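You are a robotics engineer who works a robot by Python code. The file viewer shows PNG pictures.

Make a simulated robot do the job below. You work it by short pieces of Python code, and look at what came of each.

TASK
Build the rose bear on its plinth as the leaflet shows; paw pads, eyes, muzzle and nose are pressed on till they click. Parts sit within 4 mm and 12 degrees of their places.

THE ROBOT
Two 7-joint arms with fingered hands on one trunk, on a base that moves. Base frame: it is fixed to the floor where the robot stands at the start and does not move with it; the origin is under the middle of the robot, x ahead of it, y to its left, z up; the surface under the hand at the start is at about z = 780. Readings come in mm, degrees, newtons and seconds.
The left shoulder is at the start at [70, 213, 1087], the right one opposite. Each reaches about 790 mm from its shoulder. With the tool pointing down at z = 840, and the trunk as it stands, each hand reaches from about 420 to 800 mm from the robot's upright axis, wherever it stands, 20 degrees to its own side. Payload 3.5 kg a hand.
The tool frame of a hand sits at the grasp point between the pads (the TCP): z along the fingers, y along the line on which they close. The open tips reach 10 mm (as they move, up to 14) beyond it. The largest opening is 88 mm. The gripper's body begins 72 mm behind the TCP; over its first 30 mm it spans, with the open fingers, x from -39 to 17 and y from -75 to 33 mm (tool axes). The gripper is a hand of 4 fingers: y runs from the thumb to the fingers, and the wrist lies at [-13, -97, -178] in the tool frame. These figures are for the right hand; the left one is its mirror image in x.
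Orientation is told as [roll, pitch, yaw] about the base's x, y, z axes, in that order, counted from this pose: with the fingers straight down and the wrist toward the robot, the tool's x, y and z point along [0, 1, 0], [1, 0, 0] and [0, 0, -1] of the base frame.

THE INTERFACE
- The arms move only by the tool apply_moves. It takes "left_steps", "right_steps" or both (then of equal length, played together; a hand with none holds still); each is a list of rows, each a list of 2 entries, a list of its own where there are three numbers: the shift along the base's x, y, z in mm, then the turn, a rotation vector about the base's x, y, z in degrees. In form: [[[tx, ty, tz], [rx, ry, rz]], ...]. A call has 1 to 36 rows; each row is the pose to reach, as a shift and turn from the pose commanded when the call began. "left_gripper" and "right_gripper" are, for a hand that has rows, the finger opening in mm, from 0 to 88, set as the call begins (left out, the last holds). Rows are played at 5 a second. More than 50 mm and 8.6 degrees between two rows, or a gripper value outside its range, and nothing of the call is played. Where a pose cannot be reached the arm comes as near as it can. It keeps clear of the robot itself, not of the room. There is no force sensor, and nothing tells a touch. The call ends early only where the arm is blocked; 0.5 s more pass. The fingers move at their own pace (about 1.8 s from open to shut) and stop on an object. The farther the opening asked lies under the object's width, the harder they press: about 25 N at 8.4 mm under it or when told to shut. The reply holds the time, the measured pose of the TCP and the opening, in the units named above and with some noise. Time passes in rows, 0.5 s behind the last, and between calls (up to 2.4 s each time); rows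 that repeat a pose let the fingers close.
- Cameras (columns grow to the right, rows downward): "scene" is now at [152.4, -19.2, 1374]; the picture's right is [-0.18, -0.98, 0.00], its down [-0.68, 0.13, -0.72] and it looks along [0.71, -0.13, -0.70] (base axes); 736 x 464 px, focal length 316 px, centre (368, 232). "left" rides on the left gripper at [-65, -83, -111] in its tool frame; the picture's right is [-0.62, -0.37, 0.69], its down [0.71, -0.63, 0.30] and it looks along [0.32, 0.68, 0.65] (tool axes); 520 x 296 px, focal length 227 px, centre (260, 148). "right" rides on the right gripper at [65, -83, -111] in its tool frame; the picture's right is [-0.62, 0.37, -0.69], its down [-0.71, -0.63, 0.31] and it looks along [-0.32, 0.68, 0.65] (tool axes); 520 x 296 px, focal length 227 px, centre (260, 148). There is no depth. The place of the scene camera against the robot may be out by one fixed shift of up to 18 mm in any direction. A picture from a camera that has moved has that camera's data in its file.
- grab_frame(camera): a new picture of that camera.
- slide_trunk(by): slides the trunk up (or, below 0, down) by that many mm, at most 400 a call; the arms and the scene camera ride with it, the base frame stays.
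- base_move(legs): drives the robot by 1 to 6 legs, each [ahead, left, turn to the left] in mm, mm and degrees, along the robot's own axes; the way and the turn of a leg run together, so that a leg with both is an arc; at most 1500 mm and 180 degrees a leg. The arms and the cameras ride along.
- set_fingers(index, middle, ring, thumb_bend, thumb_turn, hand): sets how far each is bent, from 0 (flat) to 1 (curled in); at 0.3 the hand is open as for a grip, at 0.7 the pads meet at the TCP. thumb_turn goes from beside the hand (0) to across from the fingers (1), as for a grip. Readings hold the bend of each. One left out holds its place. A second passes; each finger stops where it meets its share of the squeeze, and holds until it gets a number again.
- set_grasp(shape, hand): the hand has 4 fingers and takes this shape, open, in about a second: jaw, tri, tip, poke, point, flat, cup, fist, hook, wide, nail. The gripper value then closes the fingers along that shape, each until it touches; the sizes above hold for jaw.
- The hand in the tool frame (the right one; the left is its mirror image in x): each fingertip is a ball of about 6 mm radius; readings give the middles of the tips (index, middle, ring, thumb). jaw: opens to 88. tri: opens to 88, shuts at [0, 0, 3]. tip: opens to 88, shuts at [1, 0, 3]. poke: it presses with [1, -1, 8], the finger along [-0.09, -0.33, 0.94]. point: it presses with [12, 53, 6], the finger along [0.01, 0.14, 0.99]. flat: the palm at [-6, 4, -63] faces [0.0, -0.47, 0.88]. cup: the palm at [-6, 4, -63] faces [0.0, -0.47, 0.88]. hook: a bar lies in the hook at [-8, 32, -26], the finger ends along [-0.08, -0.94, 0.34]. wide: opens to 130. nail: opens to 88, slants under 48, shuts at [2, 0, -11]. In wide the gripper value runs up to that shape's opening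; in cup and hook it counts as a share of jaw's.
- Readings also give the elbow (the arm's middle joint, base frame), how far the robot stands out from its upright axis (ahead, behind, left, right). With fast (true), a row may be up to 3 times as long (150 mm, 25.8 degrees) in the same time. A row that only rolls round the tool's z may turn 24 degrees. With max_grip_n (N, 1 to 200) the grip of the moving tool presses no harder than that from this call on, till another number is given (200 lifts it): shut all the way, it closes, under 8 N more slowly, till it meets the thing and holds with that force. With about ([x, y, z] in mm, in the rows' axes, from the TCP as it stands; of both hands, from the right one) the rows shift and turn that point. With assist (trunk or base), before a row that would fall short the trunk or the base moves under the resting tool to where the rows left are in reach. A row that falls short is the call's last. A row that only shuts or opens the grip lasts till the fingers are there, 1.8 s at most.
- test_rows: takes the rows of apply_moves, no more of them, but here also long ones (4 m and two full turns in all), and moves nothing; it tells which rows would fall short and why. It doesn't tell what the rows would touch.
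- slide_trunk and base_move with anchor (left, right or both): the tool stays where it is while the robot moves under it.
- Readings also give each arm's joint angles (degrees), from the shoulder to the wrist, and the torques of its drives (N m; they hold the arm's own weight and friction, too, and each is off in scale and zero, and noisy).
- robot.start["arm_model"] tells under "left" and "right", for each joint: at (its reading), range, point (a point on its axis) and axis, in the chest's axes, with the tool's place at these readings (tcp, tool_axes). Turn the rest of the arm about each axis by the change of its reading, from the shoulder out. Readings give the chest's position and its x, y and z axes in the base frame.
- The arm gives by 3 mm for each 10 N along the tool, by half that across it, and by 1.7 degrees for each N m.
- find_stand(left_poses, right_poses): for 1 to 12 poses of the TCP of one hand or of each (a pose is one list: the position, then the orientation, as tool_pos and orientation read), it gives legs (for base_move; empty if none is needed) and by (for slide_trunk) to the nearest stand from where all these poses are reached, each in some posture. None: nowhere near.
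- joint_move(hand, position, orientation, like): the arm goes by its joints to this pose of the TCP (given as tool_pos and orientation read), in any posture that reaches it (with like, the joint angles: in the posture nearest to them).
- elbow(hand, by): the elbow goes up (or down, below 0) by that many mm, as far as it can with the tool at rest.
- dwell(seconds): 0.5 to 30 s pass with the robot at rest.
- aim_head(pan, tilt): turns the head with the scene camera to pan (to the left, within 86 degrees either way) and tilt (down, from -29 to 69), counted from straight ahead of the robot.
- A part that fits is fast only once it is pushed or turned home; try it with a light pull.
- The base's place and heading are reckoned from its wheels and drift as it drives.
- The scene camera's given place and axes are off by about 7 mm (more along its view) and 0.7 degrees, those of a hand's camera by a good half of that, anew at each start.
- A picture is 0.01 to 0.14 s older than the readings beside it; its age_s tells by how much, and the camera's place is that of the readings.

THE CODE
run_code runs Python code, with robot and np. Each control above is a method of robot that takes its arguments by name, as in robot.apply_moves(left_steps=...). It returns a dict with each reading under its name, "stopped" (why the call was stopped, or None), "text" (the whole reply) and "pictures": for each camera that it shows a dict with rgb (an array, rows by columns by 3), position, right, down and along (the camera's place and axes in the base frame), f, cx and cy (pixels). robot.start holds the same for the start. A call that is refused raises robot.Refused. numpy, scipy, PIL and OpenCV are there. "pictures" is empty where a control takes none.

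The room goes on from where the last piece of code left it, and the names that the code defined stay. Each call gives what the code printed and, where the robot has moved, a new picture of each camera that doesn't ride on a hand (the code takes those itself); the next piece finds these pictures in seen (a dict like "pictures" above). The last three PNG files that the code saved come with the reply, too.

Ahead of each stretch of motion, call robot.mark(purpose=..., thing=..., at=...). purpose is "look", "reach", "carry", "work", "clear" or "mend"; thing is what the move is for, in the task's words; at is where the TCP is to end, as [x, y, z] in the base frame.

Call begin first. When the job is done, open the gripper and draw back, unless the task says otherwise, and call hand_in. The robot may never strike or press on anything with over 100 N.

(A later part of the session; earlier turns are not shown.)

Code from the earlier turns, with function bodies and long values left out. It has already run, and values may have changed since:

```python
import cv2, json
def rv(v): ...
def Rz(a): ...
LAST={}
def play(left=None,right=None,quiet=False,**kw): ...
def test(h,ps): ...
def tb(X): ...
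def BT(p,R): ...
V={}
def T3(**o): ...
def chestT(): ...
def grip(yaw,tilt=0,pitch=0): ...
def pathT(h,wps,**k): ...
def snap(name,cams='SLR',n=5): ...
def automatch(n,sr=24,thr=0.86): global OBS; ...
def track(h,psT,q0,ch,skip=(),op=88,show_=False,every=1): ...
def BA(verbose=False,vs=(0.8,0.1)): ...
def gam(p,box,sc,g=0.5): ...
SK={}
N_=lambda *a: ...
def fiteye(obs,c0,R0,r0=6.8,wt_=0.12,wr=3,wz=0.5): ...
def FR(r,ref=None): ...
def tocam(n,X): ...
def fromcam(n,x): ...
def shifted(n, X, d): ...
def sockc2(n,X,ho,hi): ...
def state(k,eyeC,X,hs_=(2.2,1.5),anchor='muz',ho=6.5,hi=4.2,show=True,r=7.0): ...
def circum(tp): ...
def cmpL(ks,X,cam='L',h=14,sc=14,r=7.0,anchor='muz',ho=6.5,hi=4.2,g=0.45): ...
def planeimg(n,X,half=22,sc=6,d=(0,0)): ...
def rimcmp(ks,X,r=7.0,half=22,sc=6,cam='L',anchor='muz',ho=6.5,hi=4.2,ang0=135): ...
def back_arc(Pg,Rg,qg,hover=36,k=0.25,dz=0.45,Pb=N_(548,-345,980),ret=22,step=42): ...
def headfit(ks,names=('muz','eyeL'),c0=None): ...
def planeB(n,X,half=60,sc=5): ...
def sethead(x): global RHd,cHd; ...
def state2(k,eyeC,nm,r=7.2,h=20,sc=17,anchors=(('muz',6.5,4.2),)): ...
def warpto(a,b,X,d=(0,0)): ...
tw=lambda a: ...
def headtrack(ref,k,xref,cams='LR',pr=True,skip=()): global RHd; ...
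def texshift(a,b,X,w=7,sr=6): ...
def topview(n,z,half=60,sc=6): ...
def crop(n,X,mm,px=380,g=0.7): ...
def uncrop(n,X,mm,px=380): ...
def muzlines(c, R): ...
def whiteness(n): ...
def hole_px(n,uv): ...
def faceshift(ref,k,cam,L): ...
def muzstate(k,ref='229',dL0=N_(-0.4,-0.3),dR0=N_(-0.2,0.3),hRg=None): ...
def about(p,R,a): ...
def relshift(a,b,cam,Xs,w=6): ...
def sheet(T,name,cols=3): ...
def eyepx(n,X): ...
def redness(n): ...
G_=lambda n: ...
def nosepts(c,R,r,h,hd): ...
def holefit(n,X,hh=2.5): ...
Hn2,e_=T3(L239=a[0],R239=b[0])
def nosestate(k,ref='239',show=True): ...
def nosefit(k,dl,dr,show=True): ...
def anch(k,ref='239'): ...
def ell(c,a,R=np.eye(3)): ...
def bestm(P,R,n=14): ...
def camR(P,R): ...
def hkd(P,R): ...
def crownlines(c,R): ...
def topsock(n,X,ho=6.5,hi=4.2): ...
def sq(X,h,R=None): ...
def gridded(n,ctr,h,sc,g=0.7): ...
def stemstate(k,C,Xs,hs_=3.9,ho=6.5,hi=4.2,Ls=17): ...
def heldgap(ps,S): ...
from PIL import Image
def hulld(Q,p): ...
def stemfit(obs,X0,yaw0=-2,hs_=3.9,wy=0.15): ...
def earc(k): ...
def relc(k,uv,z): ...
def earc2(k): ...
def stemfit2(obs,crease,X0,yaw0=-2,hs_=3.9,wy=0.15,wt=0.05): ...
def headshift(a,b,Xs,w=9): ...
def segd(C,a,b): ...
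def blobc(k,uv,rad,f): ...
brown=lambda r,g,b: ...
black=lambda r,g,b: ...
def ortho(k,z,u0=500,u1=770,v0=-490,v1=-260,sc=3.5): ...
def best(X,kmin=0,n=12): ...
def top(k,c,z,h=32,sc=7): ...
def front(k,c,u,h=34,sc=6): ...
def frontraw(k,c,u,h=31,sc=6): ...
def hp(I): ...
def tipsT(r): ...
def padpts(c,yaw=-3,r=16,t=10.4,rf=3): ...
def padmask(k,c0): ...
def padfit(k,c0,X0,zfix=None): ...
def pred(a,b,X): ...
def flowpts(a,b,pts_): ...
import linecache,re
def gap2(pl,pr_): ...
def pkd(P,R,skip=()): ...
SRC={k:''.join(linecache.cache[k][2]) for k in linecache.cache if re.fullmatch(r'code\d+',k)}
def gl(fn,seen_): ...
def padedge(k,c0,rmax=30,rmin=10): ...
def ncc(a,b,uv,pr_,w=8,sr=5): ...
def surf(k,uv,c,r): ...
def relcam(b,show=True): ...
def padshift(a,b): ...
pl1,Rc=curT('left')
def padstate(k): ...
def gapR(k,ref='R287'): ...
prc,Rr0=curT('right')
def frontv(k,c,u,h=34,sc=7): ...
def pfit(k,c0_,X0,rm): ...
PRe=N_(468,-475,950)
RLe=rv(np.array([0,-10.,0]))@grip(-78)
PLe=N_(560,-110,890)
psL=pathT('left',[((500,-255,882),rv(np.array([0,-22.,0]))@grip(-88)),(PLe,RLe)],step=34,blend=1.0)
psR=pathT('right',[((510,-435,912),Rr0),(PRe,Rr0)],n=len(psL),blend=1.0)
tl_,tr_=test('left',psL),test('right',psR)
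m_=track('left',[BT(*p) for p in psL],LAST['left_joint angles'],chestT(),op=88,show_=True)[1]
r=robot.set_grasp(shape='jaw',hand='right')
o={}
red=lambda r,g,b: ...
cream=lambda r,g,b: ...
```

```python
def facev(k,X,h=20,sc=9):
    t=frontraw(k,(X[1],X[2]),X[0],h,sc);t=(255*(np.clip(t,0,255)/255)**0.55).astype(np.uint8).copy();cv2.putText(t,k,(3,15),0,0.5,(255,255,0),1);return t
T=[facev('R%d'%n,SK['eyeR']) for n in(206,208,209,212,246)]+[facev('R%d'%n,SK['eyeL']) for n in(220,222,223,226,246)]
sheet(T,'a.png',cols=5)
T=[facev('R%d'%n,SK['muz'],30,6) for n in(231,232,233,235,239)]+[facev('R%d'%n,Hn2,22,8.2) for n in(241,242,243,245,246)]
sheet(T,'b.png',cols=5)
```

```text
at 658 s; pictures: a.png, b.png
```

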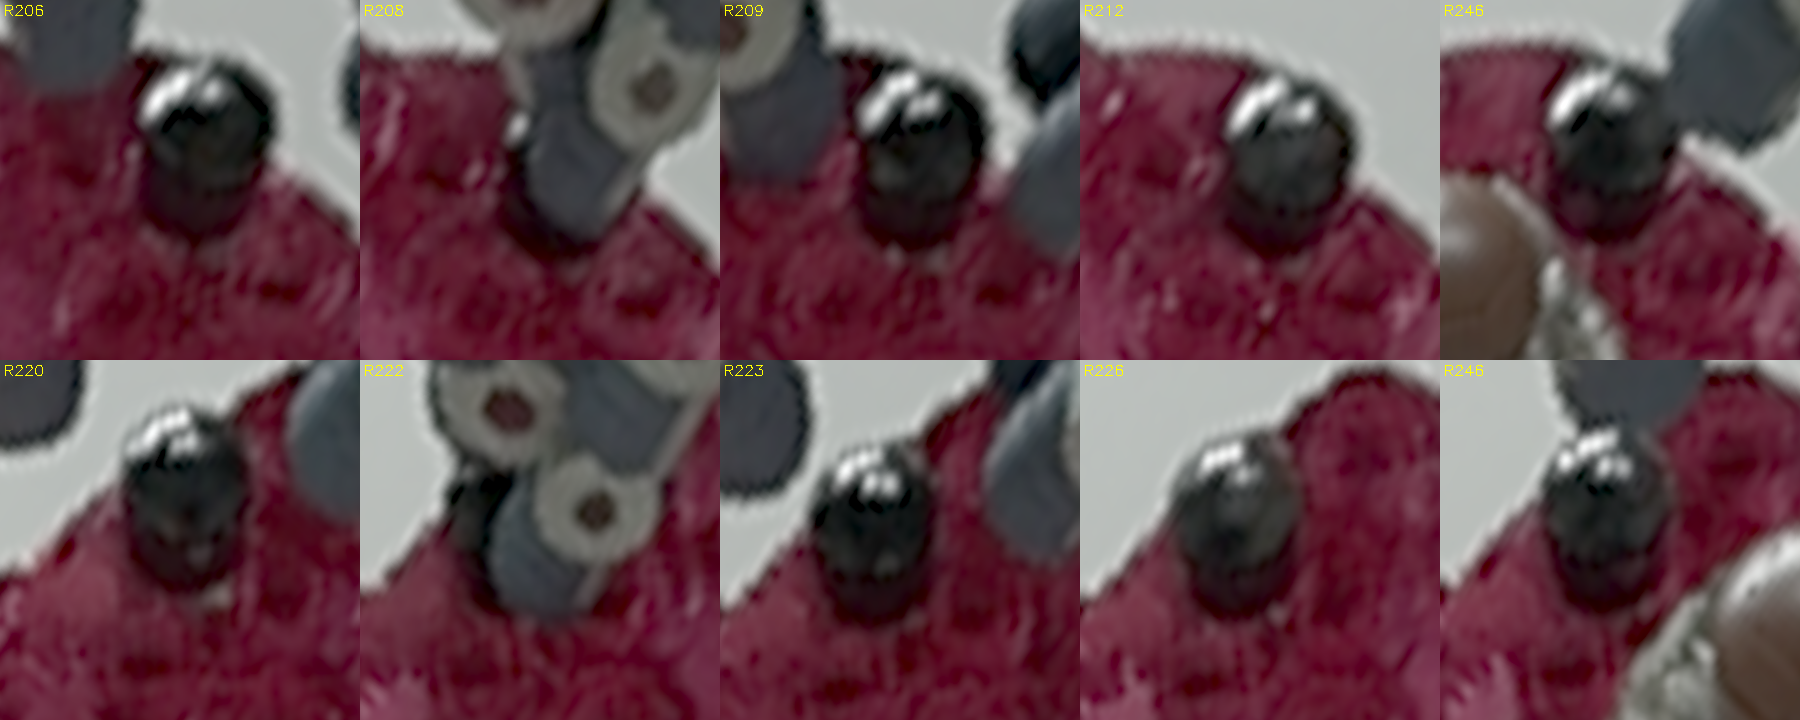

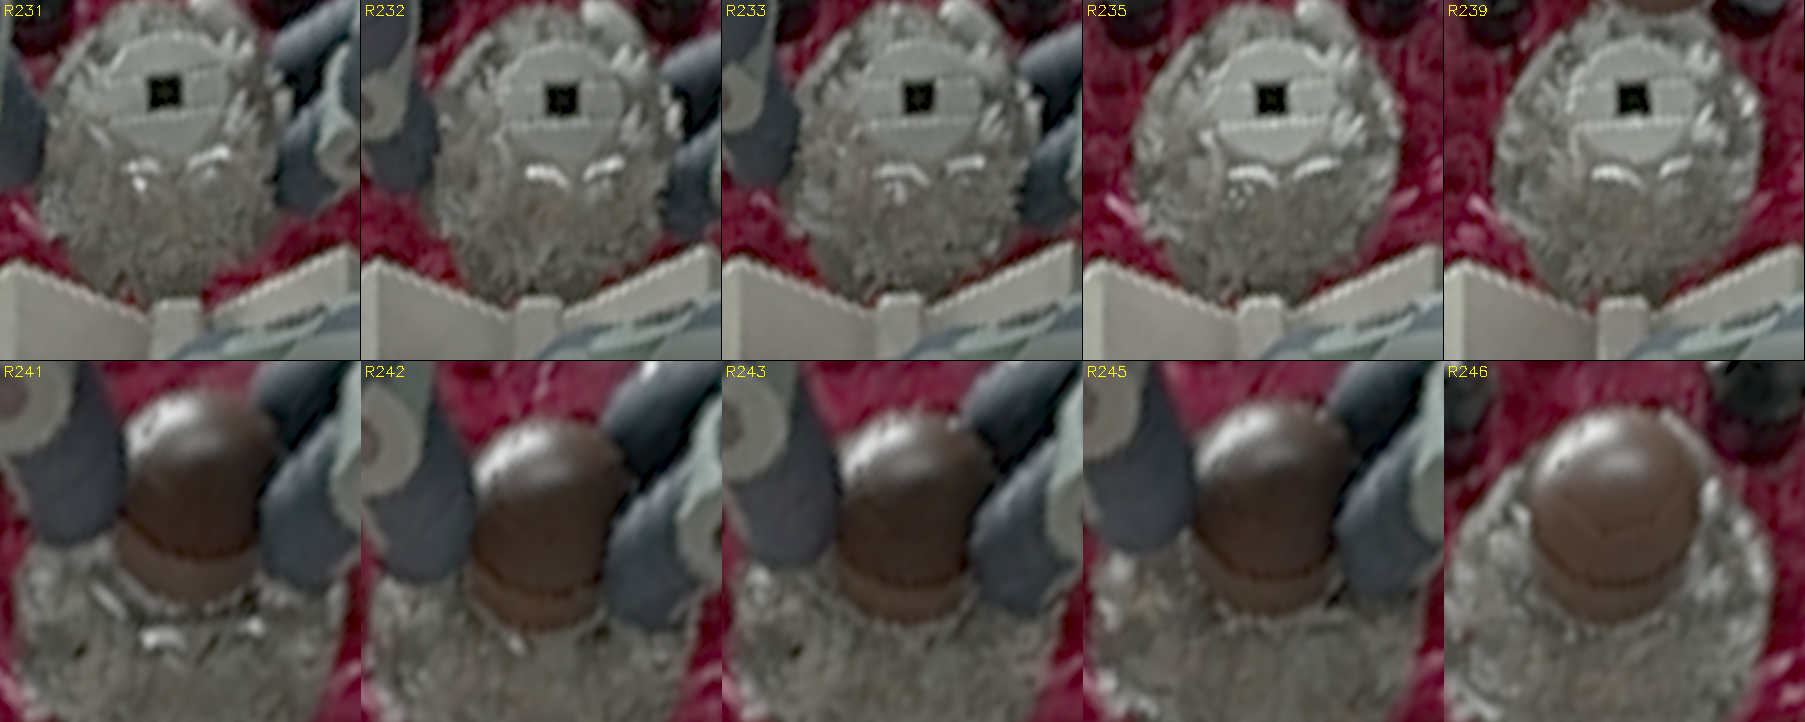

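Request:
hand_in()

```text
Handed in.
```

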